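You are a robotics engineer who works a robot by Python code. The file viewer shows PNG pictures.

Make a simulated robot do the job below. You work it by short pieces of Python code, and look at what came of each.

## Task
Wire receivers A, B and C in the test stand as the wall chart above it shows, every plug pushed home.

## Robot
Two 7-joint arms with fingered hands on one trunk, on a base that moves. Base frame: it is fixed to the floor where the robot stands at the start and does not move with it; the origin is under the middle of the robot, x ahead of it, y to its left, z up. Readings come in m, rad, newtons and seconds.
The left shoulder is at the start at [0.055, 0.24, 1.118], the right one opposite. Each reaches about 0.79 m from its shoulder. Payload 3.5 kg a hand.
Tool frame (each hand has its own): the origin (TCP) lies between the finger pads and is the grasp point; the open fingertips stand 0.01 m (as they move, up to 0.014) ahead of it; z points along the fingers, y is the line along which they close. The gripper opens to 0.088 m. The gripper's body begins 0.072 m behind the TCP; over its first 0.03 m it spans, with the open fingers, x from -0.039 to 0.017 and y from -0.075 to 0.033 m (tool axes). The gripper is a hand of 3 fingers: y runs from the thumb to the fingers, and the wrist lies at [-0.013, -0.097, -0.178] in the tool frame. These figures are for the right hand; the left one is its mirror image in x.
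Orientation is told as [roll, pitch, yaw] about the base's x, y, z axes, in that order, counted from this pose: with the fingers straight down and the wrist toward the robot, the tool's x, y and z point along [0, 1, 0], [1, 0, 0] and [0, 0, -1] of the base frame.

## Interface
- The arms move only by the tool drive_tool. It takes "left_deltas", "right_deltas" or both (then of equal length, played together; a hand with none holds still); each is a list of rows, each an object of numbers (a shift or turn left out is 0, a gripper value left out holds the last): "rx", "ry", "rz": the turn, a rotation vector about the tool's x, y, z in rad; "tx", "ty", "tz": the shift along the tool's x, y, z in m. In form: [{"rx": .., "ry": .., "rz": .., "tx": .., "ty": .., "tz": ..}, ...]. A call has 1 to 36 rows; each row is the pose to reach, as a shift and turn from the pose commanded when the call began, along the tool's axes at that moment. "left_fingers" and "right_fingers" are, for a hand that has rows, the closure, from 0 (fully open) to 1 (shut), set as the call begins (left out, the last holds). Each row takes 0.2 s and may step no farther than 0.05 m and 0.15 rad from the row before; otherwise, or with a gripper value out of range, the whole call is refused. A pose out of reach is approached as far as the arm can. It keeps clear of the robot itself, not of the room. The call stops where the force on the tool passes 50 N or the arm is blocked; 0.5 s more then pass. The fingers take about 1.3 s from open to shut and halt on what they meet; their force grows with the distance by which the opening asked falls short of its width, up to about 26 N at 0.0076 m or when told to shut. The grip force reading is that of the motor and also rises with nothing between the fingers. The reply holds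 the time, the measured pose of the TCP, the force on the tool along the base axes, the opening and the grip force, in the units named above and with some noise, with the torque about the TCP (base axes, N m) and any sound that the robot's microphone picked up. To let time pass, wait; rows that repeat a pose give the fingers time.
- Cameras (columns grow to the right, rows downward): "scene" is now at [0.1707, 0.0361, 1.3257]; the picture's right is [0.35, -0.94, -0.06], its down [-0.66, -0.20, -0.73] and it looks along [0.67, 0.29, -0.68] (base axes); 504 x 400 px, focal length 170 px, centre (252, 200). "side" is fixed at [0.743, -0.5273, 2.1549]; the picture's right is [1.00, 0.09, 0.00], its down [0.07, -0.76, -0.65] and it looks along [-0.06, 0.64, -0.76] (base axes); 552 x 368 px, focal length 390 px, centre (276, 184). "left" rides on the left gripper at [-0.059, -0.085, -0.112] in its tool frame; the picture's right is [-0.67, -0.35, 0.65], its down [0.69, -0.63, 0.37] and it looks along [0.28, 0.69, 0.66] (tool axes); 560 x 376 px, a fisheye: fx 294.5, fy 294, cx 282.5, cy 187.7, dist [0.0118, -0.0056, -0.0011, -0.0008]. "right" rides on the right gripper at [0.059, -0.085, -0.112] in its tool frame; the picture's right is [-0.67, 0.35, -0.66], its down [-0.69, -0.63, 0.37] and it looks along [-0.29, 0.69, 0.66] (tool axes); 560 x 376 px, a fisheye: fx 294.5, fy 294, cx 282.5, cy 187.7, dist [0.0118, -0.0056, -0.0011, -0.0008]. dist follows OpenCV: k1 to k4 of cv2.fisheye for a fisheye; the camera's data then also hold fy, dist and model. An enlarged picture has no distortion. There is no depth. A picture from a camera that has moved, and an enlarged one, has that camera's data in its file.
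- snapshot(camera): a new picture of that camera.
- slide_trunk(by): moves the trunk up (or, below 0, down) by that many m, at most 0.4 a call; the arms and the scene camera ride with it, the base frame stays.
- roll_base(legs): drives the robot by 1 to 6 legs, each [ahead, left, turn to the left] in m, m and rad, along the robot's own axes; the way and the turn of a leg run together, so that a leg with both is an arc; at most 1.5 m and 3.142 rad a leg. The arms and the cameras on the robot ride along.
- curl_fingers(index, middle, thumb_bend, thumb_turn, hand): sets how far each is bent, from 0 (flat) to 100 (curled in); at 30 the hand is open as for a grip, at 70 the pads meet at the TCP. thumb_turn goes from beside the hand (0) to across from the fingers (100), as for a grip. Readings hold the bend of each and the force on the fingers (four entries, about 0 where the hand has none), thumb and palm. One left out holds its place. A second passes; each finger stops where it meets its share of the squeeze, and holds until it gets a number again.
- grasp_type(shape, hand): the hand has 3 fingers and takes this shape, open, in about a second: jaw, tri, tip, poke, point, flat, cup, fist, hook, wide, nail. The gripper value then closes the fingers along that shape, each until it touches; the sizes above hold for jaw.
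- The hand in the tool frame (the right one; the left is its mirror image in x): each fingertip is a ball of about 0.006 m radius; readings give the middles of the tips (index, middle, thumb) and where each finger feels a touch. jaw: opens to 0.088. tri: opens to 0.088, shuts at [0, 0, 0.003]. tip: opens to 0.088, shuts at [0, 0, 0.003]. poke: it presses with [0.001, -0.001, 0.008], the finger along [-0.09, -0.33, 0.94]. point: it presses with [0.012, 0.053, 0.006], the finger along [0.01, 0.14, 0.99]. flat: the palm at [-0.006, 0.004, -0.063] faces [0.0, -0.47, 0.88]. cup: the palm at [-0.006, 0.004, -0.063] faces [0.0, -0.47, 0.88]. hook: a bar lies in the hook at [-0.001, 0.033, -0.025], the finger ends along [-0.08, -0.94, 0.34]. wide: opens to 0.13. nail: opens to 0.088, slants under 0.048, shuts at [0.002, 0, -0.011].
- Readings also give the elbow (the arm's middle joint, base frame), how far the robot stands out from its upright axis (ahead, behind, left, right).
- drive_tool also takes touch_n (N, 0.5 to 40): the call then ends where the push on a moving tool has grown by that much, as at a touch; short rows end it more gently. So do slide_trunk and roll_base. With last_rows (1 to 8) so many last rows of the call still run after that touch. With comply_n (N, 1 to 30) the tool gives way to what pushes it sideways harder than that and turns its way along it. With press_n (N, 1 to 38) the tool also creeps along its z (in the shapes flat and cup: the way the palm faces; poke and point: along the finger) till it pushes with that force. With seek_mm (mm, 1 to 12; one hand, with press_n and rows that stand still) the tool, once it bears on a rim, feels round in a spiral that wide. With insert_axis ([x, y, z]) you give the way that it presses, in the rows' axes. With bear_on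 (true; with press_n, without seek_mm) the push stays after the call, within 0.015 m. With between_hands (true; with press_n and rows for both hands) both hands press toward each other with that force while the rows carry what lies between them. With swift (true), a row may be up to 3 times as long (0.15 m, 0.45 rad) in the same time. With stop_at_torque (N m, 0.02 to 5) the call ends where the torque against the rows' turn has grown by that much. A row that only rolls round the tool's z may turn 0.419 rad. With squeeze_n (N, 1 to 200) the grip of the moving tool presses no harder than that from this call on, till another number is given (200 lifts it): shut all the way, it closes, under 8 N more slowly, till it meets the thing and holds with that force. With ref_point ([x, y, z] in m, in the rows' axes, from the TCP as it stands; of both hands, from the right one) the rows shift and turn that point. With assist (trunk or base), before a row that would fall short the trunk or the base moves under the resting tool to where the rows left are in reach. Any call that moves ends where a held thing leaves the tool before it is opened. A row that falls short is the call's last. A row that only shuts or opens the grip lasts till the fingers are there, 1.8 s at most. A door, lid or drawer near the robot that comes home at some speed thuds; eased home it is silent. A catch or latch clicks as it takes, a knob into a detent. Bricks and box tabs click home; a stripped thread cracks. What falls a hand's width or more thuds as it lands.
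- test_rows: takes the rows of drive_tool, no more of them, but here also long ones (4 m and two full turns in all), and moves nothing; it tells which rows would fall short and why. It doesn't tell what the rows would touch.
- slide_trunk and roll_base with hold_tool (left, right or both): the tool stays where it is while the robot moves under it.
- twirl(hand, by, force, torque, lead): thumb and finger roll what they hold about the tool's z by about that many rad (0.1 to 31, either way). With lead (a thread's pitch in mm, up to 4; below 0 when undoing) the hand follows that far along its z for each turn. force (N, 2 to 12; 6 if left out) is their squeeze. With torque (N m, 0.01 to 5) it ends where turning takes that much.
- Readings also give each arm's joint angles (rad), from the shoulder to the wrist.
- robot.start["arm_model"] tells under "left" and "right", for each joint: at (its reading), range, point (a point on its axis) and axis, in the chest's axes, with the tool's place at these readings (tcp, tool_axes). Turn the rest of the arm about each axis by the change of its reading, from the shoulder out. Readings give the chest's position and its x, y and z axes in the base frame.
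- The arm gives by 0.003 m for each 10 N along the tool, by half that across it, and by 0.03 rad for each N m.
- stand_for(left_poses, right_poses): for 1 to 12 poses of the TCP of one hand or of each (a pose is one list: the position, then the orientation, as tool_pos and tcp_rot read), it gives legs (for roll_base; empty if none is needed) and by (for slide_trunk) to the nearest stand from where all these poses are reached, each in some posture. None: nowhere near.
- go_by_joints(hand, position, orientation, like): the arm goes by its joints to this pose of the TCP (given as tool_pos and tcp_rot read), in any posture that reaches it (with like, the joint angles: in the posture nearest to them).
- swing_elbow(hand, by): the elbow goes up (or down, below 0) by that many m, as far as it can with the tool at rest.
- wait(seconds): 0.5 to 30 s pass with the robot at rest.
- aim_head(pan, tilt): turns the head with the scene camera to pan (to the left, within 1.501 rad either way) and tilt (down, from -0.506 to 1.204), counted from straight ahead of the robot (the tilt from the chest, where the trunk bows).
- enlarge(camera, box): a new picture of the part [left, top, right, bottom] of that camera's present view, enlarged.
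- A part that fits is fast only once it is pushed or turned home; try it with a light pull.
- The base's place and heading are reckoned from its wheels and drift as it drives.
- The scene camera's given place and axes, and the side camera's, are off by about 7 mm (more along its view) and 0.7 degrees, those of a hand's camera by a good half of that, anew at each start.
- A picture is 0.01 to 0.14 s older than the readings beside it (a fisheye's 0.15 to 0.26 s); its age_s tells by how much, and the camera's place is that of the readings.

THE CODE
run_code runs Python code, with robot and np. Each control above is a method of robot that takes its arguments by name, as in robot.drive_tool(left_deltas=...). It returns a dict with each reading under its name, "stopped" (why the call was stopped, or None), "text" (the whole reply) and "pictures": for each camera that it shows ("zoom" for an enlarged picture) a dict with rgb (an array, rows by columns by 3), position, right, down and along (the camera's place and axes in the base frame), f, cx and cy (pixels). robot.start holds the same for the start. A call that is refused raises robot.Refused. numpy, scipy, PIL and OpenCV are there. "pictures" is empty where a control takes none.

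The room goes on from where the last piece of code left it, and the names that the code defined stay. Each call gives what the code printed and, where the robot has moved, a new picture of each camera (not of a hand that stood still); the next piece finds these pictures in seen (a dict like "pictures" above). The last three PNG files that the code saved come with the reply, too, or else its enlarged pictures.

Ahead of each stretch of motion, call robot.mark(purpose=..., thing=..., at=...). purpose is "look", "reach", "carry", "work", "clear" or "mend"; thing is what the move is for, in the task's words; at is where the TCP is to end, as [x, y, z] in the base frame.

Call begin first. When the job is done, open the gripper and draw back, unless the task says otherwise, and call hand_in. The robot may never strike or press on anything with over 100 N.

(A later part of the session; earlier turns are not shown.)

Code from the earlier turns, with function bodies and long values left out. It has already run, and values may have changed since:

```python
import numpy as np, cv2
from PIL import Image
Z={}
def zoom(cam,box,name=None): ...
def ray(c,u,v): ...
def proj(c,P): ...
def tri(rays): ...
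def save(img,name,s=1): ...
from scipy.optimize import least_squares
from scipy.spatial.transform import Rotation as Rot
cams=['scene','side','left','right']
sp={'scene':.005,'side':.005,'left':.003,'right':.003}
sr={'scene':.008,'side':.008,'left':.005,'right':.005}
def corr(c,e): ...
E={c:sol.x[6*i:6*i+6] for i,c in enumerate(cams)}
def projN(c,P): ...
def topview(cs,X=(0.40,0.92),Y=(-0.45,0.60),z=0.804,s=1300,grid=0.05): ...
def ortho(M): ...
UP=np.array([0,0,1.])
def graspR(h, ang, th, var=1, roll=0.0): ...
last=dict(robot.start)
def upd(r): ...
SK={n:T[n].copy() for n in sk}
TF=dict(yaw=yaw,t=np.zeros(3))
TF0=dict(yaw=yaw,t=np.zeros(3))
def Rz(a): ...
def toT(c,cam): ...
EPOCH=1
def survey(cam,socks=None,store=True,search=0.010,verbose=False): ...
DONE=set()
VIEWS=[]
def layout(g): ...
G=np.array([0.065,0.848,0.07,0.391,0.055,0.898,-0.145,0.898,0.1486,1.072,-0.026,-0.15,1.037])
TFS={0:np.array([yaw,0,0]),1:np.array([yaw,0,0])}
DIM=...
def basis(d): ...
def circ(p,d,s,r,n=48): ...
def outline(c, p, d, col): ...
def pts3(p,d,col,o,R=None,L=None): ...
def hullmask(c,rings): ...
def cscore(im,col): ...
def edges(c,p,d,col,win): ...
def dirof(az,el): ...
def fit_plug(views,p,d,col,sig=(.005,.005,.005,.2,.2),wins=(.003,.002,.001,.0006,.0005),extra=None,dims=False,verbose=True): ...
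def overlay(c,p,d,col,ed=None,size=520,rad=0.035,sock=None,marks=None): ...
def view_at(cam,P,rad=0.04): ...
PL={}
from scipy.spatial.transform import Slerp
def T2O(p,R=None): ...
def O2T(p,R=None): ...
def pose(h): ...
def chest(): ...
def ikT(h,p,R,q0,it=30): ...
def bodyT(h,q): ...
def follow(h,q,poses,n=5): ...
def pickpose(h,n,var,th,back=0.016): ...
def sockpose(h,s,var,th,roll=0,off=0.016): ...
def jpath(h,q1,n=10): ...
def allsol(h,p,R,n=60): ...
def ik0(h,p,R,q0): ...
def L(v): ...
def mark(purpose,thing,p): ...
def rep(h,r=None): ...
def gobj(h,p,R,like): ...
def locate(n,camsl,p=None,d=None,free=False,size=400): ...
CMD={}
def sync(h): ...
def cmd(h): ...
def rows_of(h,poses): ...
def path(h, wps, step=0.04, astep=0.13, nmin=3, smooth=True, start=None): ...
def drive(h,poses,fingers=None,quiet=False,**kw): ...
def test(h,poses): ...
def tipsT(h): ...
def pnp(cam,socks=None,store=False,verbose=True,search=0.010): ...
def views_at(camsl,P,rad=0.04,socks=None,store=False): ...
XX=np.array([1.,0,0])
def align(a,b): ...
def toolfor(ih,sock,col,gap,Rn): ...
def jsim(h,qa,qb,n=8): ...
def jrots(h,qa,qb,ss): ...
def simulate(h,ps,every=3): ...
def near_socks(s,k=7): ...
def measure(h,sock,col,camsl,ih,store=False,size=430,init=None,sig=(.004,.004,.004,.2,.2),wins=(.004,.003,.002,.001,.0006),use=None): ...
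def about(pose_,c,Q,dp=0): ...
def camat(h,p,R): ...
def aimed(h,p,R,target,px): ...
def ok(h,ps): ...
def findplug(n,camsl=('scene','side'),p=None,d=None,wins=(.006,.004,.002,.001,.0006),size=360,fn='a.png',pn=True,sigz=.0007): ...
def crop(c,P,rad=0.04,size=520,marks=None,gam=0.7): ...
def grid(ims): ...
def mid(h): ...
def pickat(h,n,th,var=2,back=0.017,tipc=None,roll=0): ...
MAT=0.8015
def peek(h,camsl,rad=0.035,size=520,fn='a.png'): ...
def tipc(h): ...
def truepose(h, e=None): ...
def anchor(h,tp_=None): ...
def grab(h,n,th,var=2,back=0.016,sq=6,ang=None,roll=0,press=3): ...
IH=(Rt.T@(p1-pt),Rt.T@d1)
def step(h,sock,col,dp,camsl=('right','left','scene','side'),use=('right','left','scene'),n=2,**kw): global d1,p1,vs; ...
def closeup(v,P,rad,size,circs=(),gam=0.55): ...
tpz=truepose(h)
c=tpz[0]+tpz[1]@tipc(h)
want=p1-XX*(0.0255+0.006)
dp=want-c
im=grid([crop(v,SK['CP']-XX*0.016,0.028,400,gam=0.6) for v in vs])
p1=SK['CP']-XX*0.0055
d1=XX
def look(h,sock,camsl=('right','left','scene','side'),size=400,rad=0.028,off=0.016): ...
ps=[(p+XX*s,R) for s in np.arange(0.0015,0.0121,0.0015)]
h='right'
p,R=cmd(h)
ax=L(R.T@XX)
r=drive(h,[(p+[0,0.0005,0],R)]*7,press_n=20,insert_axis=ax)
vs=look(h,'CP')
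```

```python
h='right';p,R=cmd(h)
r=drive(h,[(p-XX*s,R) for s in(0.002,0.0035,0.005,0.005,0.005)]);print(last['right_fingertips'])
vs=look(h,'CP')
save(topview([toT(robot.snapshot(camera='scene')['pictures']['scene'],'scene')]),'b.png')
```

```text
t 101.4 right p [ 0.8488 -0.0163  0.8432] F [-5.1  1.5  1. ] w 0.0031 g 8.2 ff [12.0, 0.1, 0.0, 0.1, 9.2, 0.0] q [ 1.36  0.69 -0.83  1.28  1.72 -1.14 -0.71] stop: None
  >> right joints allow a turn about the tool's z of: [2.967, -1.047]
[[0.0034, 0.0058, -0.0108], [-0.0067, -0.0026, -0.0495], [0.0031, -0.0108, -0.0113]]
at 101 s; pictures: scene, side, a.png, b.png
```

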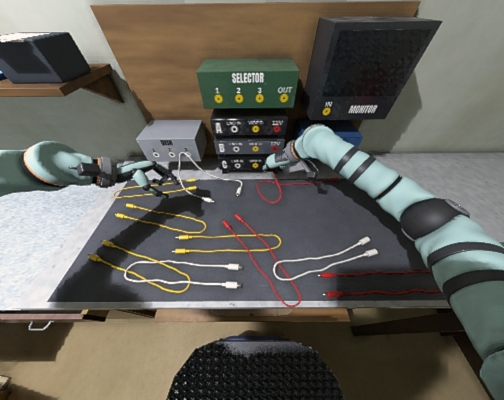

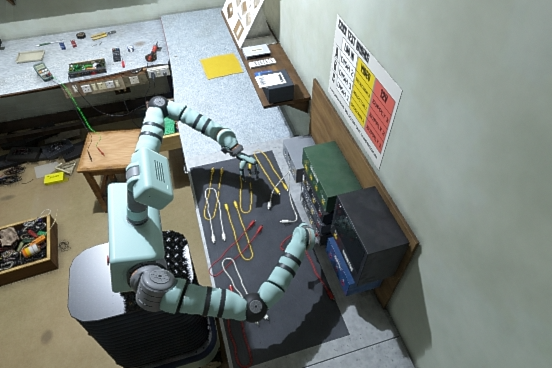

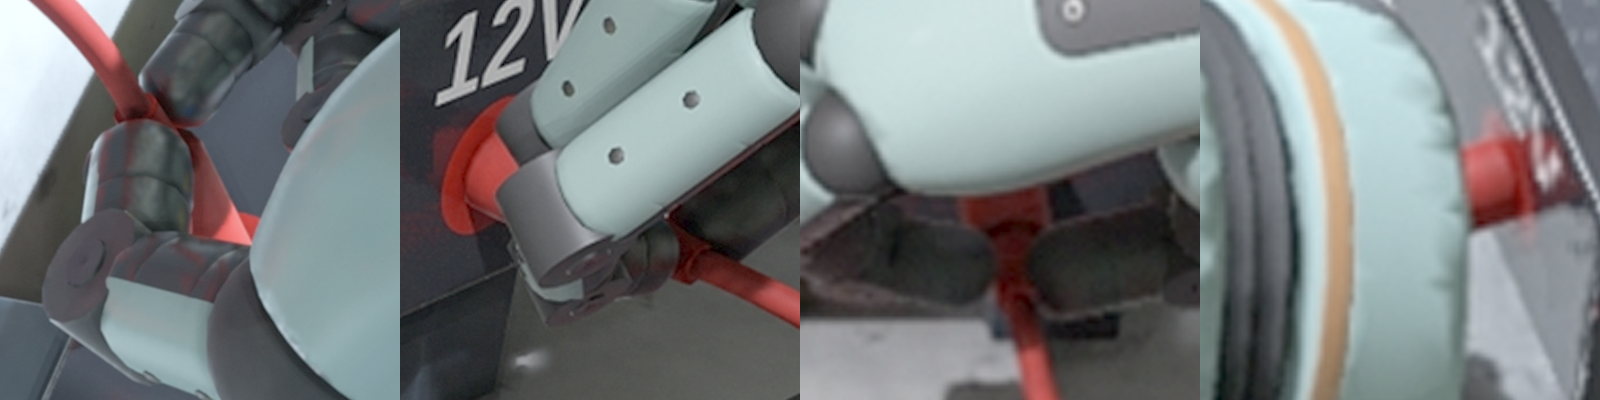

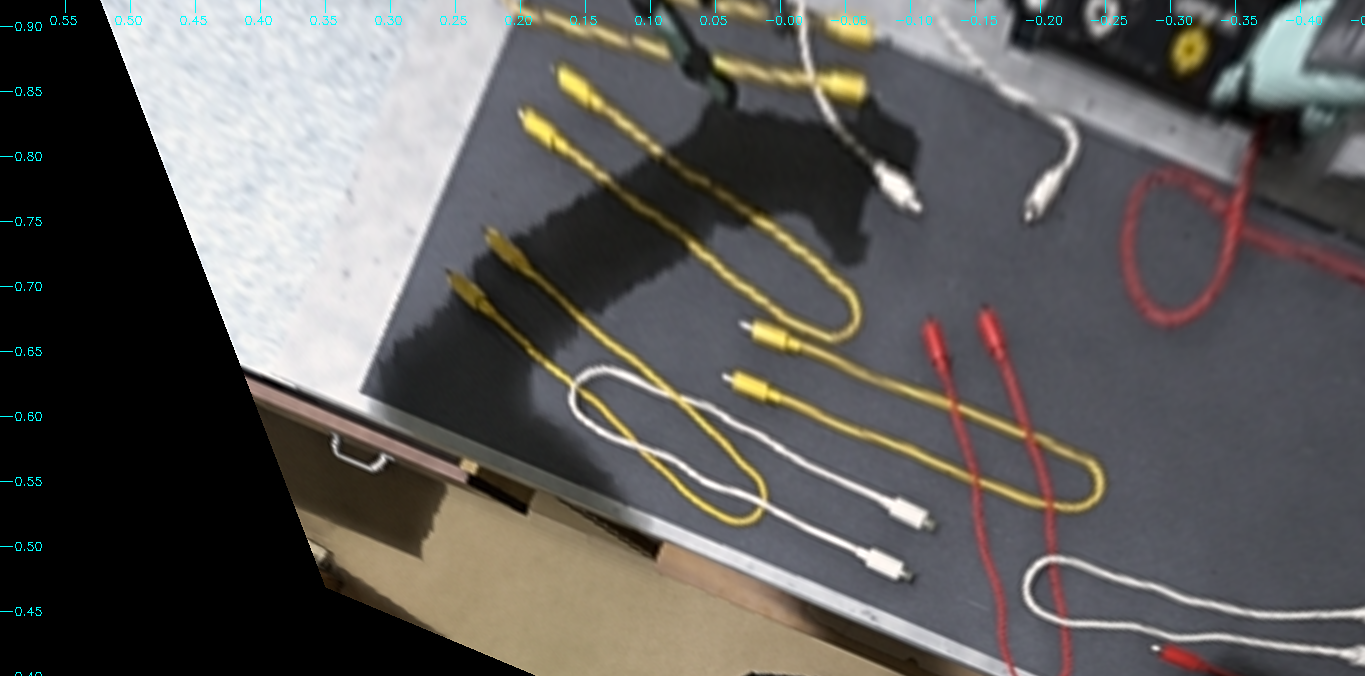

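```python
h='right';p,R=cmd(h)
r=drive(h,[(p-XX*s,R) for s in(0.002,0.004,0.004,0.004)]);print(last['right_fingertips'])
vs=look(h,'CP')
def topview(cs,X=(0.40,0.92),Y=(-0.45,0.60),z=0.805,s=1300,grid=0.05):
    H=int((X[1]-X[0])*s);W=int((Y[1]-Y[0])*s)
    xx,yy=np.meshgrid(X[1]-np.arange(H)/s,Y[1]-np.arange(W)/s,indexing='ij');P=np.stack([xx,yy,np.full_like(xx,z)],-1);out=np.zeros((H,W,3),np.uint8)
    for c in cs:
        uv=(projN(c,P)-0.5).astype(np.float32);hh,w=c['rgb'].shape[:2];m=(uv[...,0]>=0)&(uv[...,0]<w-1)&(uv[...,1]>=0)&(uv[...,1]<hh-1)
        im=cv2.remap(np.asarray(c['rgb']),uv[...,0],uv[...,1],cv2.INTER_CUBIC);out[m]=im[m]
    for x in np.arange(np.ceil(X[0]/grid)*grid,X[1],grid):
        r=int((X[1]-x)*s);cv2.line(out,(0,r),(12,r),(0,255,255),1);cv2.putText(out,'%.2f'%x,(14,r+4),0,0.4,(0,255,255),1)
    for y in np.arange(np.ceil(Y[0]/grid)*grid,Y[1],grid):
        q=int((Y[1]-y)*s);cv2.line(out,(q,0),(q,12),(0,255,255),1);cv2.putText(out,'%.2f'%y,(q-16,24),0,0.4,(0,255,255),1)
    return out
def px2T(u,v,X=(0.40,0.92),Y=(-0.45,0.60),s=1300): return np.array([X[1]-v/s,Y[1]-u/s,0.807])
def matmap(cam='scene',fn='b.png'):
    full=toT(robot.snapshot(camera=cam)['pictures'][cam],cam);cs=[full];H,W=full['rgb'].shape[:2]
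    for y0,y1 in((-0.45,-0.1),(-0.1,0.25),(0.25,0.6)):
        for x0,x1 in((0.4,0.64),(0.64,0.92)):
            uv=projN(full,np.array([[x,y,0.805] for x in(x0,x1) for y in(y0,y1)]));b=np.r_[uv.min(0)-2,uv.max(0)+2];b=np.clip(b,0,[W,H,W,H])
            if b[2]-b[0]>20 and b[3]-b[1]>20: cs.append(toT(zoom(cam,b),cam))
    im=topview(cs)
    if fn: save(im,fn)
    return im
im=matmap('side')
```

```text
t 102.3 right p [ 0.8469 -0.018   0.8401] F [ 2.6  0.8 -0.7] w 0.0022 g 8.0 ff [6.6, 0.0, 0.0, 0.0, 7.0, 0.0] q [ 1.36  0.7  -0.83  1.3   1.72 -1.14 -0.69] stop: None
  >> right joints allow a turn about the tool's z of: [2.967, -1.222]
[[0.0036, 0.0055, -0.0103], [-0.0067, -0.0026, -0.0495], [0.0025, -0.0091, -0.0111]]
at 102 s; pictures: scene, side, a.png, b.png
```

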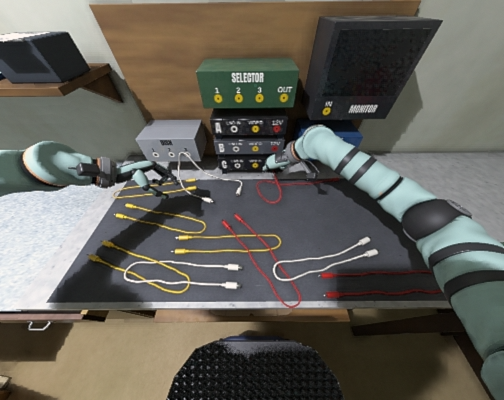

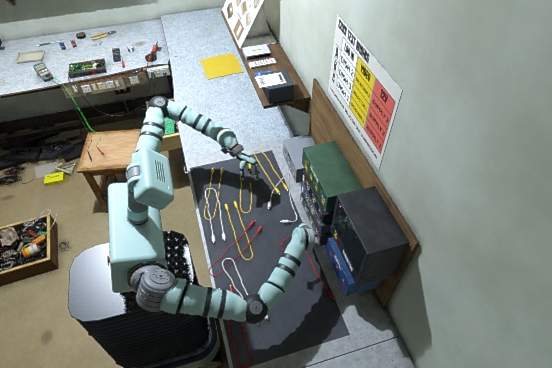

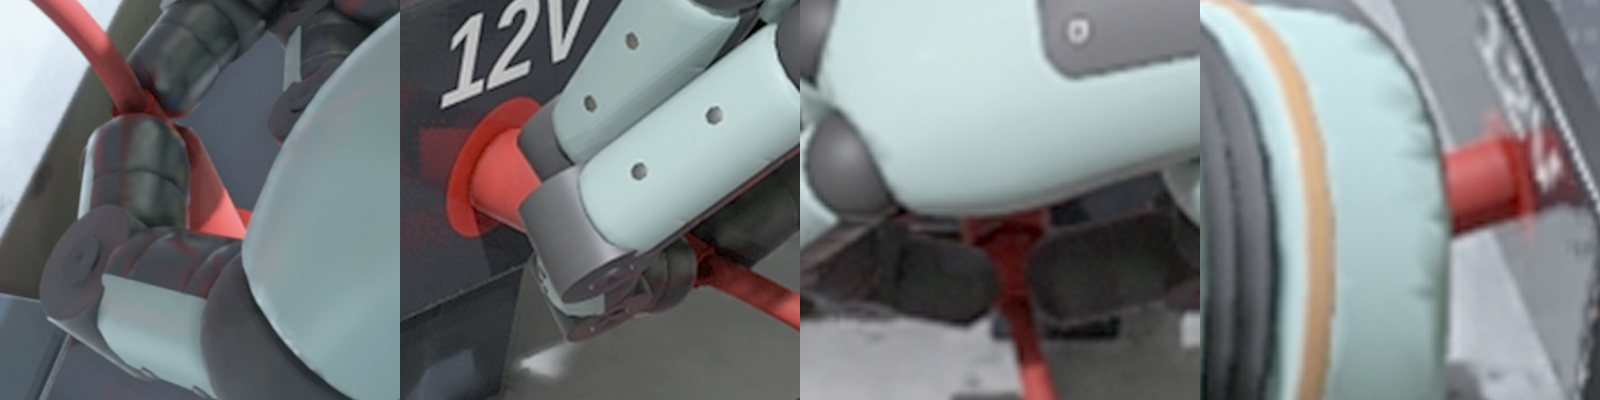

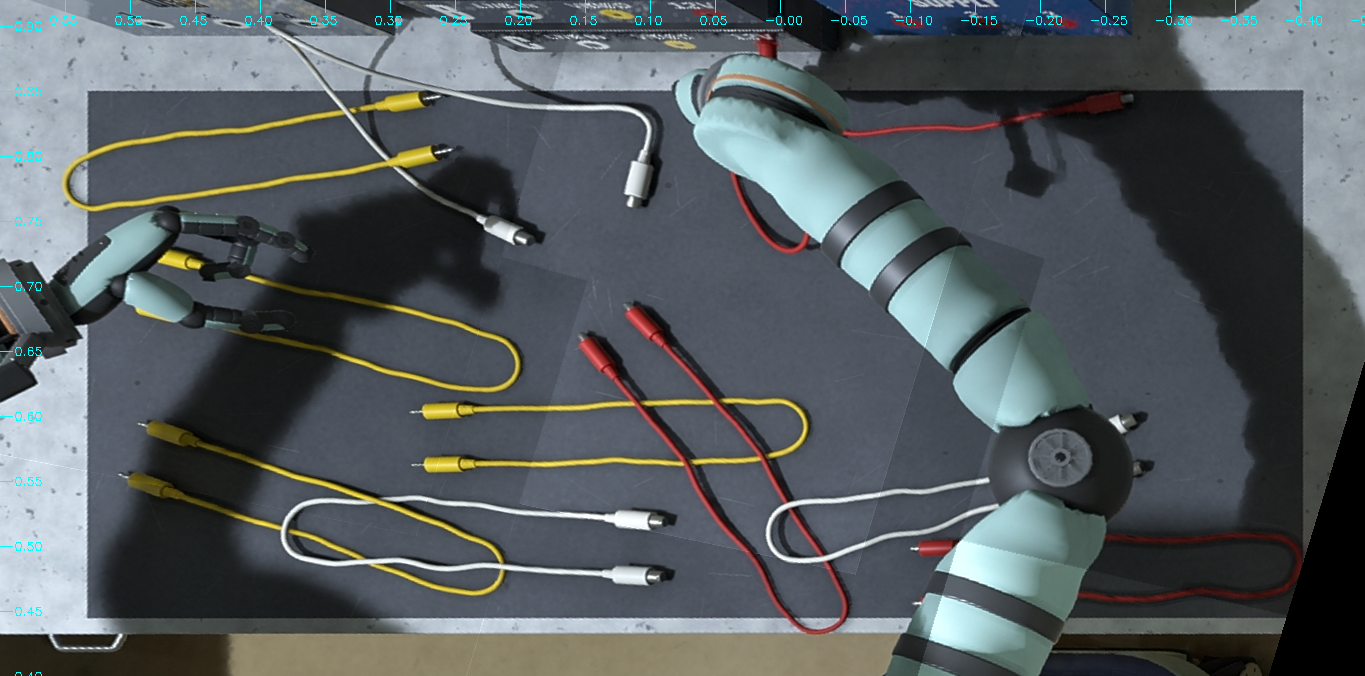

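```python
DONE.add('CP')
def onX(c,u,v,X=0.872):
    o,d=ray(c,u,v);return o+d*(X-o[0])/d[0]
def old(k):
    c=toT(Z[k],'side') if False else corr(Z[k],E['scene']);R=Rz(TF0['yaw']).T;c['position']=R@(c['position']-TF0['t'])
    for a in('right','down','along'): c[a]=R@c[a]
    return c
for nm,k,uv in[('supBL','c_sup',(219,678)),('supTR','c_sup',(708,441)),('monBL','c_sup',(231,337)),('monBR','c_sup',(832,289)),('dishBR','c_dish',(633,587)),('dishTL','c_dish',(96,434)),('selTL','c_rec',(68,120)),('selBR','c_rec',(679,273)),('CBL','c_rec',(259,718)),('ATR','c_rec',(660,346))]:
    print(nm,onX(old(k),uv[0]/2,uv[1]/2))
pt,Rt=pose('right');cen=pt+Rt@[0,0,-0.05]
va=[view_at(c,cen,0.075) for c in('scene','left')]
save(np.hstack([crop(v,cen,0.07,700) for v in va]),'a.png')
def uncrop(c,P,rad,size,u,v):
    cen=proj(c,P);ppm=c['f']/((P-c['position'])@c['along']);k=size/2/(rad*ppm);return cen+(np.array([u,v])-size/2)/k
```

```text
supBL [ 0.872  -0.1072  0.8727]
supTR [ 0.872  -0.2948  0.9618]
monBL [ 0.872  -0.1122  1.0179]
monBR [ 0.872  -0.3308  1.0178]
dishBR [0.872  0.2444 0.8727]
dishTL [0.872  0.431  0.9611]
selTL [0.872  0.1916 1.1357]
selBR [ 0.872  -0.0553  1.0529]
CBL [0.872  0.1821 0.8334]
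ATR [ 0.872  -0.0449  1.0205]
at 102 s; pictures: a.png
```

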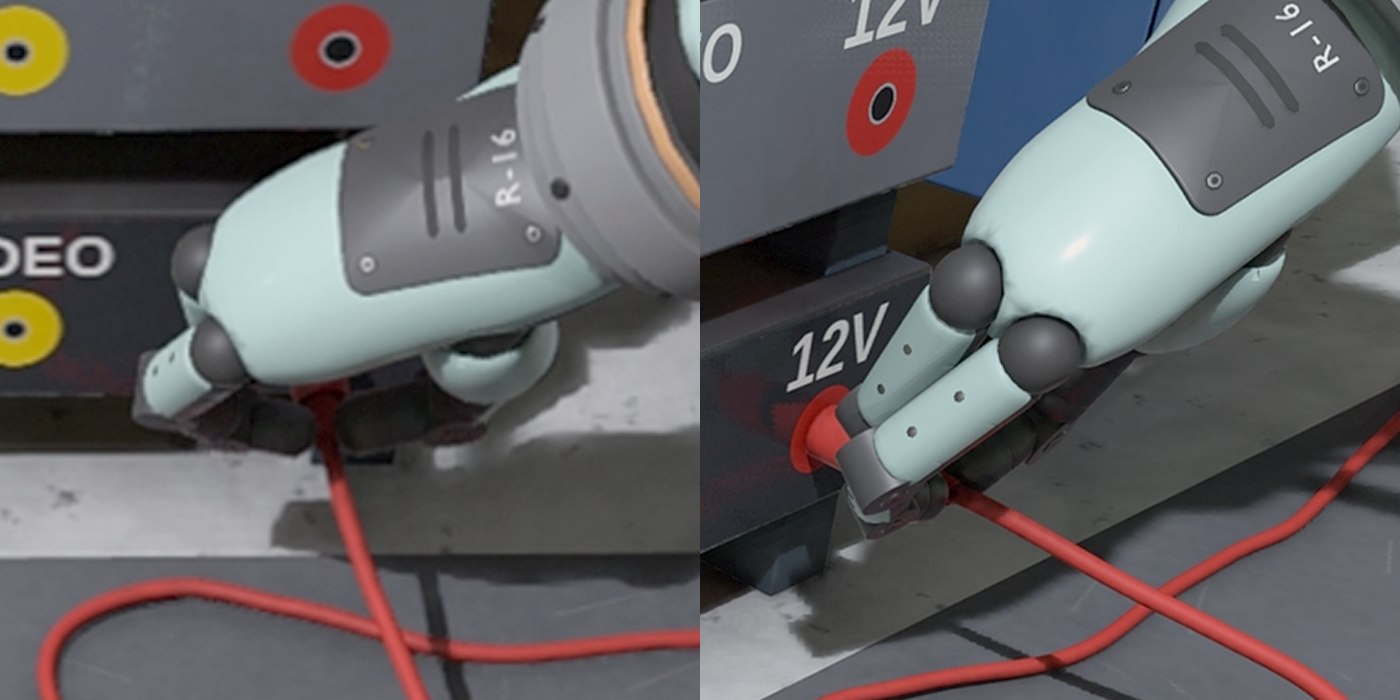

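```python
for nm,a,b in[('idxMCP',(222,350),(1043-700,355)),('midMCP',(200,262),(966-700,285)),('idxPIP',(160,400),(878-700,478)),('screw',(368,264),(1214-700,180)),('screw2',(533,233),(1361-700,86))]:
    P,e=tri([ray(va[0],*uncrop(va[0],cen,0.07,700,*a)),ray(va[1],*uncrop(va[1],cen,0.07,700,*b))]);print(nm,Rt.T@(P-pt),np.round(e,4))
BOX={'sup':([0.872,-0.295,0.872],[1.0,-0.107,0.962]),'mon':([0.872,-0.331,1.017],[1.05,-0.112,1.27]),'dish':([0.872,0.244,0.872],[1.0,0.431,0.962]),'sel':([0.872,-0.056,1.052],[1.0,0.192,1.136]),'rec':([0.872,-0.046,0.80],[1.0,0.183,1.021]),'board':([0.995,-0.35,0.8],[1.05,0.55,1.25])}
```

```text
idxMCP [ 0.0085  0.0269 -0.0683] [0.0005 0.0005]
midMCP [-0.0101  0.0311 -0.0685] [0.0001 0.0001]
idxPIP [ 0.0027  0.037  -0.0305] [0.0001 0.0001]
screw [ 0.0034  0.0022 -0.0968] [0.0001 0.0001]
screw2 [ 0.0032 -0.0257 -0.1093] [0.0002 0.0002]
at 102 s; pictures: none, as the robot has not moved
```

```python
def spheres(h,gap=0.022):
    o=(gap-0.004)/2
    S=[('idxMCP',.0075,.0255,-.068,.009),('midMCP',-.011,.030,-.068,.009),('idxPIP',.003,.035+o*.8,-.030,.0085),('idxP1',.005,.030+o*.4,-.049,.008),('midPIP',-.011,.027,-.028,.008),('midP1',-.011,.029,-.048,.008),('midDIP',-.009,.004,-.027,.007),
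       ('idxDIP',.002,.018+o,-.017,.007),('thDIP',.001,-.024-o,-.012,.0085),('thIP',.002,-.028-o*.8,-.035,.010),('thBase',.002,-.030,-.062,.014),
       ('palm1',-.009,.018,-.078,.013),('palm2',.004,.014,-.077,.013),('palm3',-.012,-.005,-.09,.016),('palm4',-.002,-.005,-.09,.016),('palm5',-.012,-.03,-.10,.022),
       ('wrist',-.0127,-.097,-.178,.052),('w2',-.0127,-.075,-.149,.037),('cam',.063,-.093,-.120,.021),('stalk',.035,-.075,-.128,.01)]
    for a in np.arange(0,6.28,0.52): S.append(('flange',-.0127+.028*np.cos(a),-.052+.028*.8*np.sin(a),-.118-.028*.6*np.sin(a),.007))
    A=np.array([s[1:] for s in S]);A[:,0]*=1 if h=='right' else -1
    return [s[0] for s in S],A[:,:3],A[:,3]
def clear(h,p,R,gap=0.022,skip=(),mat=True):
    nm,C,r=spheres(h,gap);W=C@R.T+p;best=(9,'','')
    obst=dict(BOX)
    for n in DONE:
        if n not in skip: obst[n]=(SK[n]+[-0.045,-0.006,-0.006],SK[n]+[0,0.006,0.006])
    for k,(lo,hi) in obst.items():
        d=np.linalg.norm(np.maximum(0,np.maximum(np.array(lo)-W,W-np.array(hi))),axis=1)-r;i=d.argmin()
        if d[i]<best[0]: best=(d[i],nm[i],k)
    if mat:
        d=W[:,2]-r-MAT;d[[nm.index('thDIP'),nm.index('idxDIP')]]=9;i=d.argmin()
        if d[i]<best[0]: best=(d[i],nm[i],'mat')
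    return best
def clearp(h,ps,**k):
    b=min((clear(h,*q,**k)+(i,) for i,q in enumerate(ps)),key=lambda a:a[0]);print('clearance %.1f mm %s-%s row %d/%d'%(b[0]*1000,b[1],b[2],b[3],len(ps)));return b[0]
im=findplug('r3b',('side','left'),p=px2T(1120,100),d=dirof(np.radians(-82),0))
def gpose(h,n,th,var=2,back=0.019,roll=0,ang=None,dz=0):
    pp,dd=PL[n];Rg=graspR(h,np.arctan2(dd[1],dd[0]) if ang is None else ang,th,var,roll);c=pp-back*dd;c[2]=MAT+0.0055+dz;return c-Rg@tipc(h),Rg
for th in(32,38):
    for roll,dz in((0,0),(0.07,0),(0.07,0.006),(0.15,0.012),(0.25,0.016)):
        print(th,roll,dz,clear('right',*gpose('right','r3b',np.radians(th),roll=roll,dz=dz+0.001)))
```

```text
fit p [ 0.8428 -0.2633  0.8075] az -80.2 el -0.1 n [52, 58] sd mm [0.1  0.13 0.12] deg [0.4 0.5] 
32 0 0 (np.float64(0.0016867735219032974), 'midMCP', 'sup')
32 0.07 0 (np.float64(0.00287586141615925), 'midMCP', 'sup')
32 0.07 0.006 (np.float64(0.0006214712647301321), 'midMCP', 'sup')
32 0.15 0.012 (np.float64(0.00513411909819673), 'midMCP', 'sup')
32 0.25 0.016 (np.float64(0.007108123457275012), 'idxP1', 'sup')
38 0 0 (np.float64(0.004195847013948607), 'midMCP', 'sup')
38 0.07 0 (np.float64(0.004982532602715315), 'midMCP', 'sup')
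38 0.07 0.006 (np.float64(0.0019047101920586004), 'midMCP', 'sup')
38 0.15 0.012 (np.float64(0.005751385834949616), 'midMCP', 'sup')
38 0.25 0.016 (np.float64(0.00822357560303347), 'midP1', 'sup')
at 102 s; pictures: a.png
```

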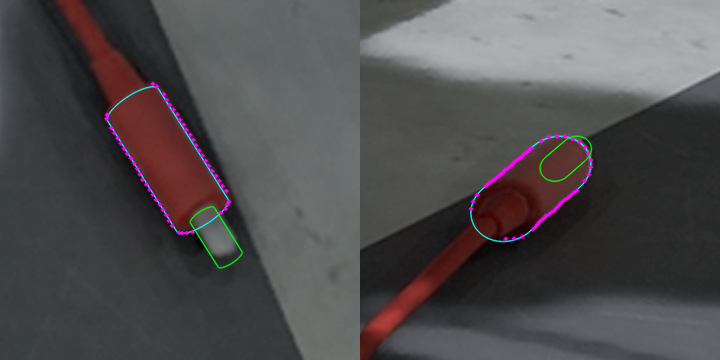

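```python
h='right';TH=np.radians(35);sync(h);p,R=cmd(h)
hov=gpose(h,'r3b',TH,roll=0.25,dz=0.020);hov=(hov[0]+[-0.002,0,0],hov[1]);sl=Slerp([0,1],Rot.from_matrix([R,hov[1]]))
ps=[(p+[0.001,0,0],R),(p+[0,0,0.003],R)]
ps+=path(h,[(p+[-0.012,-0.004,0.03],R),(np.array([0.79,-0.12,0.875]),sl(0.5).as_matrix()),(hov[0]+[-0.035,0.005,0.012],hov[1]),hov],start=ps[-1],astep=0.14)+[hov]
clearp(h,ps,skip=('CP',));assert ok(h,ps);print(len(ps))
mark('reach','red lead, other plug',gpose(h,'r3b',TH)[0])
r=drive(h,ps,fingers=0.75,squeeze_n=200)
im=findplug('r3b',('right','side','left'));tpz=truepose(h);print(tpz[0],cmd(h)[0],pose(h)[0],last['right_fingertips'])
```

```text
clearance 7.6 mm idxP1-sup row 15/17
17
t 106.1 right p [ 0.8392 -0.2521  0.8202] F [-0.2  0.1  0.2] w 0.0221 g 0.0 ff [0.0, 0.0, 0.1, 0.0, 0.0, 0.1] q [ 1.03  0.94 -0.76  1.69  0.6  -1.52  1.06] stop: None
  >> right joints allow a turn about the tool's z of: [2.094, -2.443]
fit p [ 0.843  -0.2632  0.8078] az -79.6 el -0.1 n [47, 52, 56] sd mm [0.1  0.12 0.09] deg [0.4 0.3] 
right pnp ['P1', 'P2'] [ 0.4  1.2 -1.6 -0.2  0.2  0.1] res mm 0.02
[ 0.8389 -0.2531  0.8208] [ 0.8413 -0.2516  0.8192] [ 0.8392 -0.2521  0.8202] [[0.0018, 0.0168, -0.0111], [-0.007, -0.0034, -0.04], [0.0016, -0.0172, -0.0109]]
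at 106 s; pictures: scene, right, side, a.png
```

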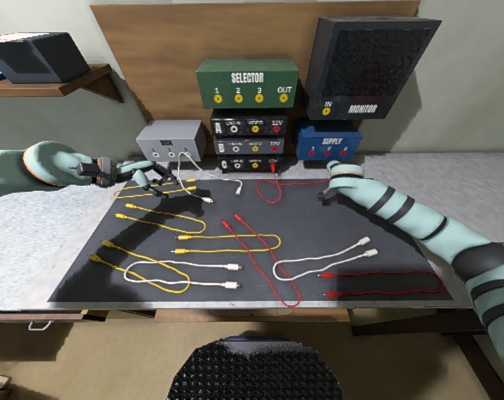

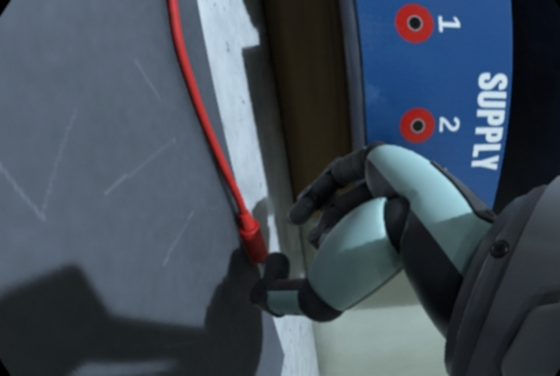

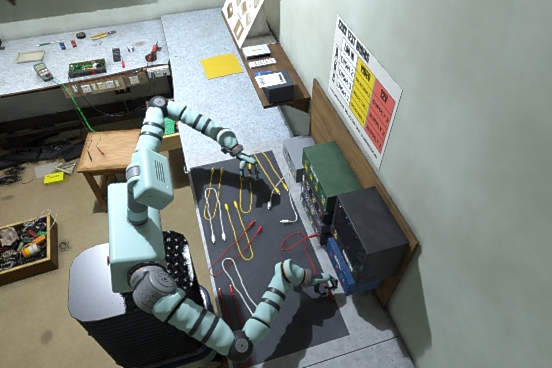

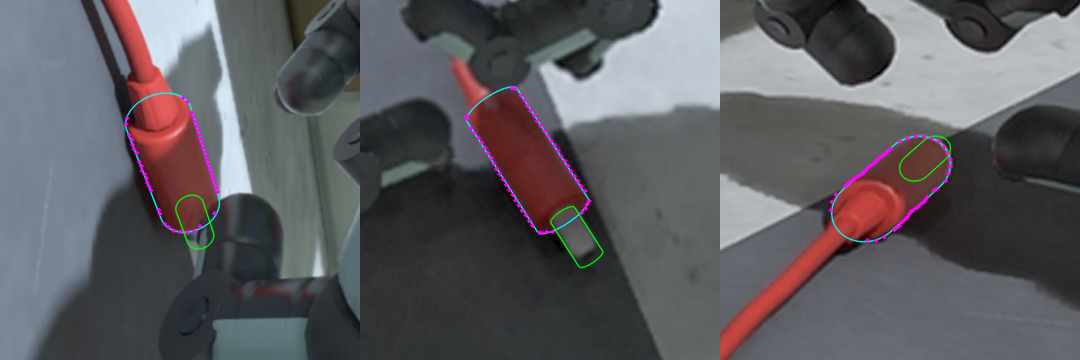

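```python
import inspect
def bundle(verbose=True):
    global G,SK,TF,TF0
    eps=sorted(TFS);nv=len(VIEWS)
    Ms=[ortho(np.array([v['raw']['right'],v['raw']['down'],v['raw']['along']]).T) for v in VIEWS]
    def un(x): return x[:13],{c:x[13+6*i:19+6*i] for i,c in enumerate(cams)},{e:x[37+3*i:40+3*i] for i,e in enumerate(eps)},x[37+3*len(eps):].reshape(-1,6)
    def f(x):
        g,Ee,tf,pv=un(x);L_=layout(g);r=[]
        for v,M,e6 in zip(VIEWS,Ms,pv):
            e=Ee[v['cam']]+e6;t=tf[0 if v['cam']=='side' else v['epoch']]
            pos=v['raw']['position']+M@e[:3];MM=M@Rot.from_rotvec(e[3:]).as_matrix()
            P=np.array([L_[n] for n in v['o']])@Rz(t[0]).T+[t[1],t[2],0]
            d=(P-pos)@MM;d/=np.linalg.norm(d,axis=1)[:,None]
            r.append(((d-np.array(list(v['o'].values())))/v.get('sig',0.0004)).ravel());r.append(e6/([.0009]*3+[.001]*3 if v['cam'] in('left','right') else [.0003]*3+[.0005]*3))
        for c in cams: r.append(Ee[c][:3]/sp[c]/[1,1,2]);r.append(Ee[c][3:]/sr[c])
        return np.concatenate(r)
    x0=np.r_[G,np.concatenate([E[c] for c in cams]),np.concatenate([TFS[e] for e in eps]),np.zeros(6*nv)]
    s=least_squares(f,x0,loss='soft_l1',x_scale=0.001,max_nfev=15)
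    g,Ee,tf,pv=un(s.x);G=g;E.update(Ee);TFS.update(tf);SK=layout(G)
    TF=dict(yaw=tf[EPOCH][0],t=np.array([*tf[EPOCH][1:],0]));TF0=dict(yaw=tf[0][0],t=np.array([*tf[0][1:],0]))
    if verbose: print('G',G);print('E',E);print('TF',TFS,'rms',np.std(s.fun),nv)
for cam in('right','scene'): survey(cam)
z0=G[1];bundle();MAT+=G[1]-z0;print(MAT)
im=findplug('r3b',('right','side','left'),sigz=0.002);tpz=truepose('right');print(tpz[0],cmd('right')[0],pose('right')[0])
```

```text
G [ 0.065   0.8514  0.0699  0.3936  0.055   0.9014 -0.1465  0.9013  0.1487
  1.0764 -0.0264 -0.1514  1.0413]
E {'scene': array([-0.0039,  0.0038, -0.0151,  0.0073, -0.0089,  0.0035]), 'side': array([-0.004 , -0.0019, -0.0036,  0.0008, -0.0041, -0.0014]), 'left': array([-0.0057, -0.0011,  0.0049,  0.0039, -0.0073,  0.0015]), 'right': array([-0.0012, -0.0054, -0.0085, -0.0003, -0.0022, -0.0055])}
TF {0: array([0.3942, 0.0023, 0.0082]), 1: array([0.4073, 0.0019, 0.0063])} rms 0.35144013598891666 27
0.8012707135816776
fit p [ 0.8433 -0.2638  0.8074] az -79.1 el -0.2 n [45, 52, 58] sd mm [0.1  0.13 0.09] deg [0.4 0.4] 
right pnp ['P1', 'P2'] [ 0.1  1.1 -0.7 -0.2  0.1  0.1] res mm 0.01
[ 0.8391 -0.2537  0.8203] [ 0.8407 -0.2519  0.8192] [ 0.8386 -0.2524  0.8202]
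at 106 s; pictures: a.png
```

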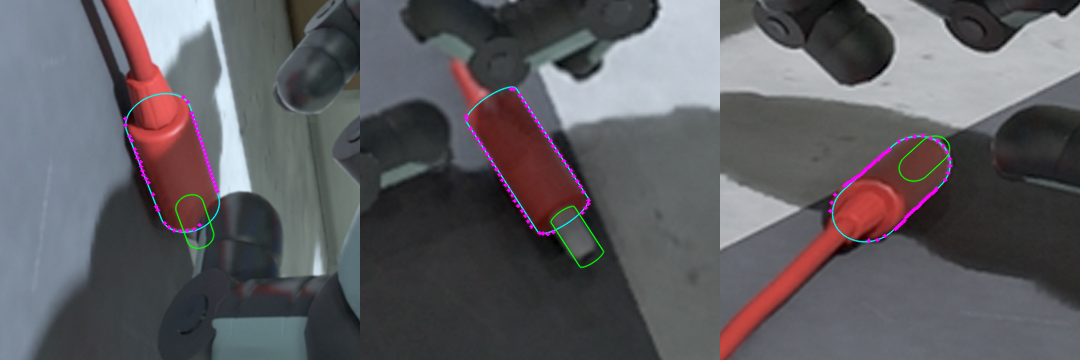

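```python
def drive(h,poses,fingers=None,quiet=False,**kw):
    a={h+'_deltas':rows_of(h,poses)}
    if fingers is not None: a[h+'_fingers']=float(fingers)
    r=upd(robot.drive_tool(**a,**kw));last[h+'_touch']=r.get(h+'_touch')
    if r.get('stopped') or 'press_n' in kw or 'comply_n' in kw:
        sync(h)
        if 'press_n' in kw: CMD[h]=(CMD[h][0]-np.array(last[h+'_contact_force'])*0.0003,CMD[h][1])
    else: CMD[h]=T2O(*poses[-1])
    if not quiet: rep(h)
    ex=[l for l in r['text'].split('\n') if not l.startswith(('left_','right_','time','trunk travel','robot x','stands out','chest','head pan','left joints','right joints','stopped in'))]
    if ex: print('  >>',' | '.join(ex))
    return r
def grab(h,n,th,var=2,back=0.018,sq=6,ang=None,roll=0,press=3,via=None):
    pg,Rg=gpose(h,n,th,var,back,roll,ang);mark('reach',{'r':'red','w':'white','y':'yellow'}[n[0]]+' lead plug',pg)
    ps=path(h,(via or [(pg+[0,0,0.010],Rg)])+[(pg+[0,0,0.0012],Rg)],step=0.012,astep=0.07);assert ok(h,ps)
    r=drive(h,ps,touch_n=4,quiet=True)
    p,R=cmd(h);dn=L(R.T@-UP)
    for i in range(3):
        r=drive(h,[(p,R)]*3,press_n=press+0.5,insert_axis=dn,quiet=True);p,R=cmd(h)
        ff=last[h+'_finger forces']
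        if ff[0]+ff[4]>1.5: break
    rep(h)
    r=drive(h,[(p,R)]*6,fingers=1.0,squeeze_n=sq,press_n=press,insert_axis=dn);t=np.array(last[h+'_fingertips']);print(t[[0,2]],last.get(h+'_touch'))
    sep=np.linalg.norm(t[0]-t[2]);print('tip separation %.1f'%(sep*1000));return sep
def inhand(h,n,camsl,sock):
    global p1,d1,vs,IH
    p1,d1,vs=measure(h,sock,n[0],list(camsl),None,init=PL[n],size=380,wins=(.004,.003,.002,.001,.0006));pt,Rt=truepose(h);IH=(Rt.T@(p1-pt),Rt.T@d1);print('IH',IH)
h='right';anchor(h,tpz)
sep=grab(h,'r3b',TH,roll=0.05,via=[gpose(h,'r3b',TH,roll=0.16,dz=0.010)]);assert 0.018<sep<0.024
inhand(h,'r3b',('right','left','side'),'P1')
pre=toolfor(IH,'P1','r',0.005,graspR(h,0,TH,2));p,R=cmd(h);sl=Slerp([0,1],Rot.from_matrix([R,pre[1]]))
ps=[(p+[-0.002,0,0.004],R),(p+[-0.010,0,0.007],R),(p+[-0.022,0,0.012],R)]
ps+=path(h,[(p+[-0.06,0.01,0.03],sl(0.1).as_matrix()),(np.array([0.755,-0.18,0.875]),sl(0.7).as_matrix()),(pre[0]+[-0.045,0,0],pre[1]),pre],start=ps[-1],astep=0.12,step=0.03)+[pre]
assert clearp(h,ps,gap=0.01)>0.001 and ok(h,ps);mark('carry','red lead plug to Supply 1',pre[0])
r=drive(h,ps);print(last['right_fingertips'],last.get('right_touch'))
p1,d1,vs=measure(h,'P1','r',['right','left','scene','side'],IH,store=True,size=480,use=['right','left','scene'])
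```

```text
t 108.6 right p [ 0.8434 -0.252   0.7989] F [ 0.7 -0.5  3.9] w 0.0222 g 0.1 ff [0.0, 0.0, 0.1, 0.0, 3.5, 0.0] q [ 1.1   0.88 -0.78  1.54  0.79 -1.57  0.9 ] stop: None
t 110.7 right p [ 0.8435 -0.2517  0.799 ] F [-0.6 -0.1  3. ] w 0.0084 g 5.1 ff [5.4, 0.1, 0.0, 0.0, 3.4, 0.0] q [ 1.1   0.88 -0.78  1.54  0.79 -1.57  0.9 ] stop: None
[[ 0.0026  0.0078 -0.0114]
 [ 0.0023 -0.0131 -0.0119]] [[0.0041, 0.0038, -0.0082], None, [0.0031, -0.007, -0.0094]]
tip separation 20.9
right pnp ['P1', 'P2'] [-0.   0.7 -0.6 -0.1  0.1  0.1] res mm 0.01
left pnp ['CV', 'CL', 'BP', 'BV', 'BL', 'AP', 'AV', 'AL', 'P1', 'P2', 'P3'] [ 0.9  0.1 -0.7 -2.4  1.1  0.9] res mm 0.04
side pnp ['P1', 'S2', 'S3', 'SO'] [-0.4 -0.  -2.6  0.2  0.  -0.3] res mm 0.05
fit p [ 0.842  -0.2631  0.8071] az -79.7 el -0.4 n [33, 46, 45] sd mm [0.12 0.14 0.11] deg [0.4 0.5] 
tip-socket mm [ -28.2 -126.5  -94.2] shoulder [ -30.  -116.7  -94.2] in hand [-0.0137 -0.0031 -0.0005] [-0.8152 -0.0103  0.5791]
right pnp ['P1', 'P2'] [-0.   0.7 -0.6 -0.1  0.1  0.1] res mm 0.01
IH (array([-0.0132, -0.0021,  0.0006]), array([-0.8152, -0.012 ,  0.5791]))
clearance 2.7 mm midMCP-sup row 0/19
t 115.0 right p [ 0.8465 -0.1461  0.8938] F [-0.2 -0.1  0.2] w 0.0063 g 2.6 ff [2.8, 0.0, 0.0, 0.0, 2.7, 0.0] q [ 1.26  1.02 -0.71  1.42  1.95 -1.13 -0.98] stop: None
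[[0.0032, 0.0086, -0.0097], [-0.007, -0.0034, -0.0477], [0.0017, -0.0126, -0.0115]] [[0.0023, 0.004, -0.0102], None, [0.0015, -0.0081, -0.0103]]
right pnp ['CV', 'CL', 'BV', 'BL', 'AV', 'AL', 'D1', 'S1', 'P2', 'S2', 'D3', 'S3'] [ 1.5  0.3  0.3  2.8 -0.7  0.2] res mm 0.05
left pnp ['CV', 'CL', 'BP', 'BV', 'BL', 'AP', 'AV', 'AL', 'P1'] [ 0.7  0.3 -0.6 -1.8  1.2  1.5] res mm 0.05
scene pnp ['CV', 'CL', 'BP', 'BV', 'BL', 'AP', 'AV', 'AL', 'D1', 'S1', 'D2', 'S2', 'S3', 'SO', 'MI'] [ 0.2  0.2  0.   0.2 -0.2  0.2] res mm 0.04
side pnp ['S2', 'S3', 'SO'] [-0.   0.3 -0.7  0.5 -0.1  0.3] res mm 0.06
fit p [ 0.858  -0.1459  0.9039] az -0.3 el 6.8 n [32, 24, 17] sd mm [0.12 0.22 0.11] deg [0.7 0.4] 
tip-socket mm [-4.1  0.5  3.8] shoulder [-14.    0.6   2.6] in hand [-0.0152  0.0001 -0.0016] [-0.8792 -0.0172  0.4762]
at 115 s; pictures: scene, right, side, a.png
```

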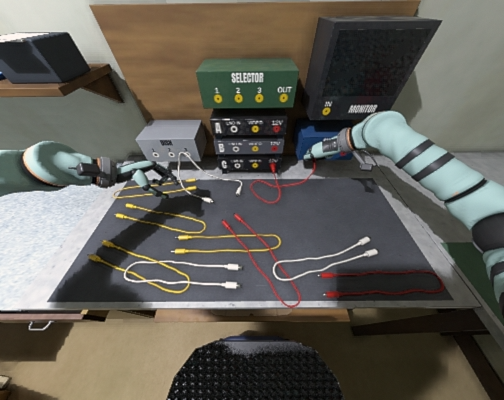

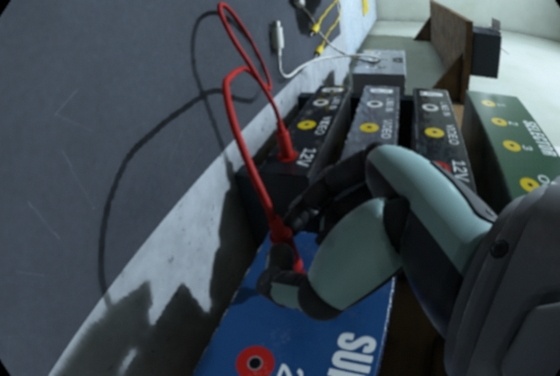

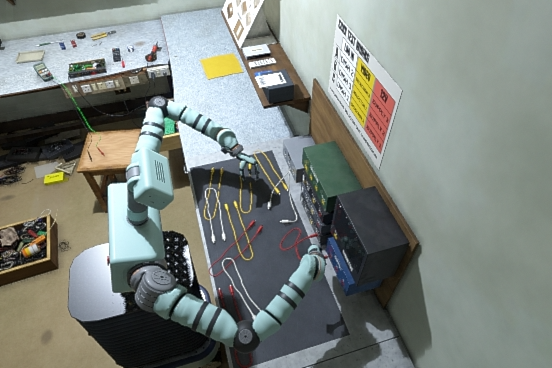

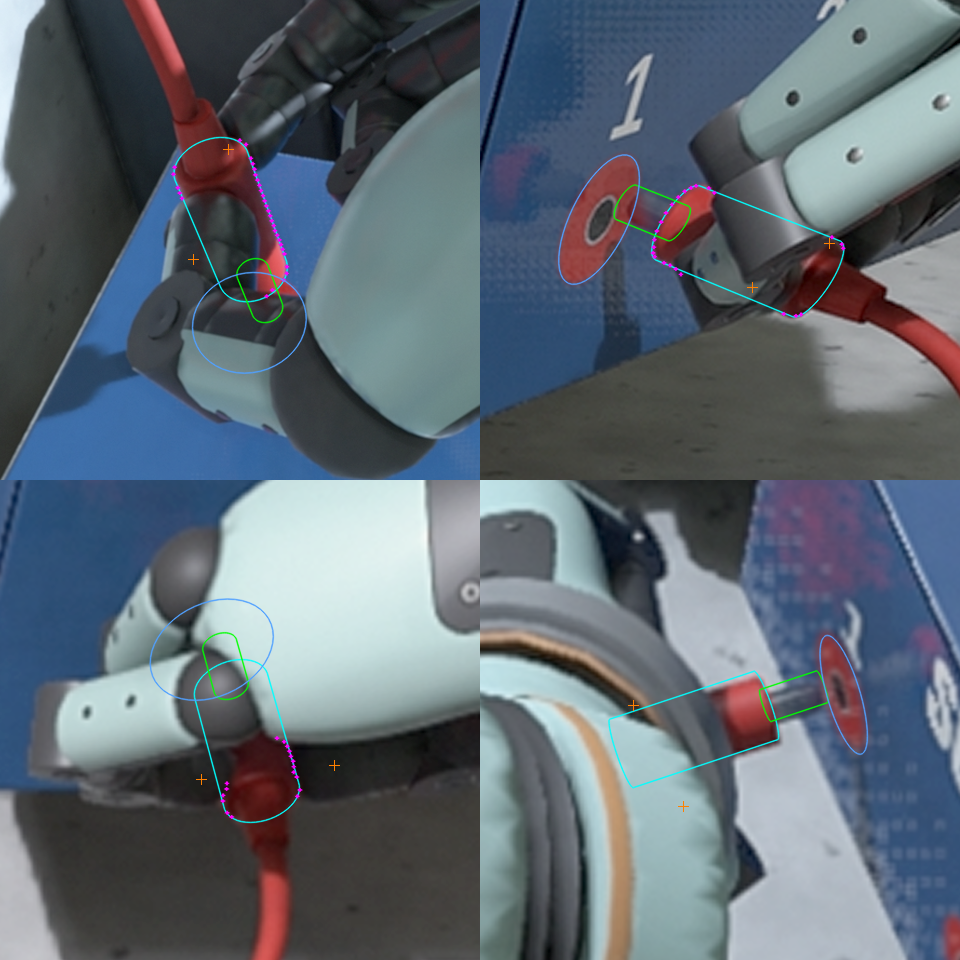

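```python
NAME={'D':'Dish ','P':'Supply ','S':'Selector ','M':'Monitor '}
def sname(s): return {'SO':'Selector OUT','MI':'Monitor IN'}.get(s) or (NAME[s[0]]+s[1] if s[1] in '123' else 'receiver '+s[0]+' '+{'L':'LNB IN','V':'VIDEO','P':'12V'}[s[1]])
CN={'r':'red','w':'white','y':'yellow'}
def remeasure(h,sock,col,init,use=None,size=440,wins=(.003,.002,.001,.0006)):
    global p1,d1,vs
    o='left' if h=='right' else 'right'
    p1,d1,vs=measure(h,sock,col,[h,o,'scene','side'],None,init=init,size=size,use=use or (h,o,'scene'),wins=wins)
def enter(h,sock,col,depth=0.0012,el=0.0,use=None,off=(0,0,0)):
    P=cmd(h);Lp=DIM[col]['Lp'];tip=p1+d1*Lp;Q=align(d1,dirof(0,np.radians(el)));gap=min(0.003,SK[sock][0]-tip[0])
    a=about(P,tip,Q,SK[sock]-XX*gap-tip+np.array(off));n=max(2,int(np.ceil((gap+depth)/0.0016)))
    ps=path(h,[a],nmin=2,astep=0.06)+[(a[0]+XX*(gap+depth)*(i+1)/n,a[1]) for i in range(n)];ps+=[ps[-1]]*2
    clearp(h,[(a[0]+XX*(gap+0.008),a[1])],gap=0.01)
    mark('work',CN[col]+' lead plug into '+sname(sock),a[0]+XX*(gap+Lp))
    r=drive(h,ps);print(last[h+'_fingertips'],last.get(h+'_touch'))
    remeasure(h,sock,col,(SK[sock]+XX*(depth-Lp),XX),use)
enter('right','P1','r')
```

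```text
clearance 11.4 mm midPIP-sup row 0/1
t 117.0 right p [ 0.8497 -0.1456  0.8941] F [ 0.1  0.3 -0.4] w 0.0064 g 3.0 ff [2.8, 0.1, 0.1, 0.1, 2.7, 0.1] q [ 1.34  0.97 -0.75  1.28  2.08 -1.28 -0.96] stop: None
[[0.0032, 0.0086, -0.0097], [-0.0068, -0.0025, -0.0445], [0.0017, -0.0126, -0.0115]] [[0.0032, 0.0046, -0.01], None, [0.0021, -0.0082, -0.0105]]
right pnp ['CV', 'CL', 'BV', 'BL', 'AP', 'AV', 'AL', 'S1', 'P2', 'S2', 'D3', 'S3', 'SO'] [ 2.2 -0.7  2.1 -0.5  0.5  0.3] res mm 0.05
left pnp ['CV', 'CL', 'BP', 'BV', 'BL', 'AP', 'AV', 'AL', 'P1'] [ 0.6  0.4 -0.5 -1.7  1.2  1.2] res mm 0.05
scene pnp ['CV', 'CL', 'BP', 'BV', 'BL', 'AP', 'AV', 'AL', 'D1', 'S1', 'D2', 'S2', 'P3', 'S3', 'SO', 'MI'] [ 0.1  0.2  0.1  0.2 -0.2  0.1] res mm 0.04
side pnp ['CV', 'S2', 'SO'] [-1.  -0.1 -0.9  0.   0.6 -1.2] res mm 0.09
fit p [ 0.8632 -0.1474  0.9009] az -1.6 el 1.3 n [31, 26, 35] sd mm [0.12 0.14 0.13] deg [0.5 0.4] 
tip-socket mm [ 1.2 -1.2 -0.2] shoulder [-8.8 -0.9 -0.4] in hand [-0.015  -0.002   0.0004] [-0.8888 -0.0461  0.4559]
at 117 s; pictures: scene, right, side, a.png
```

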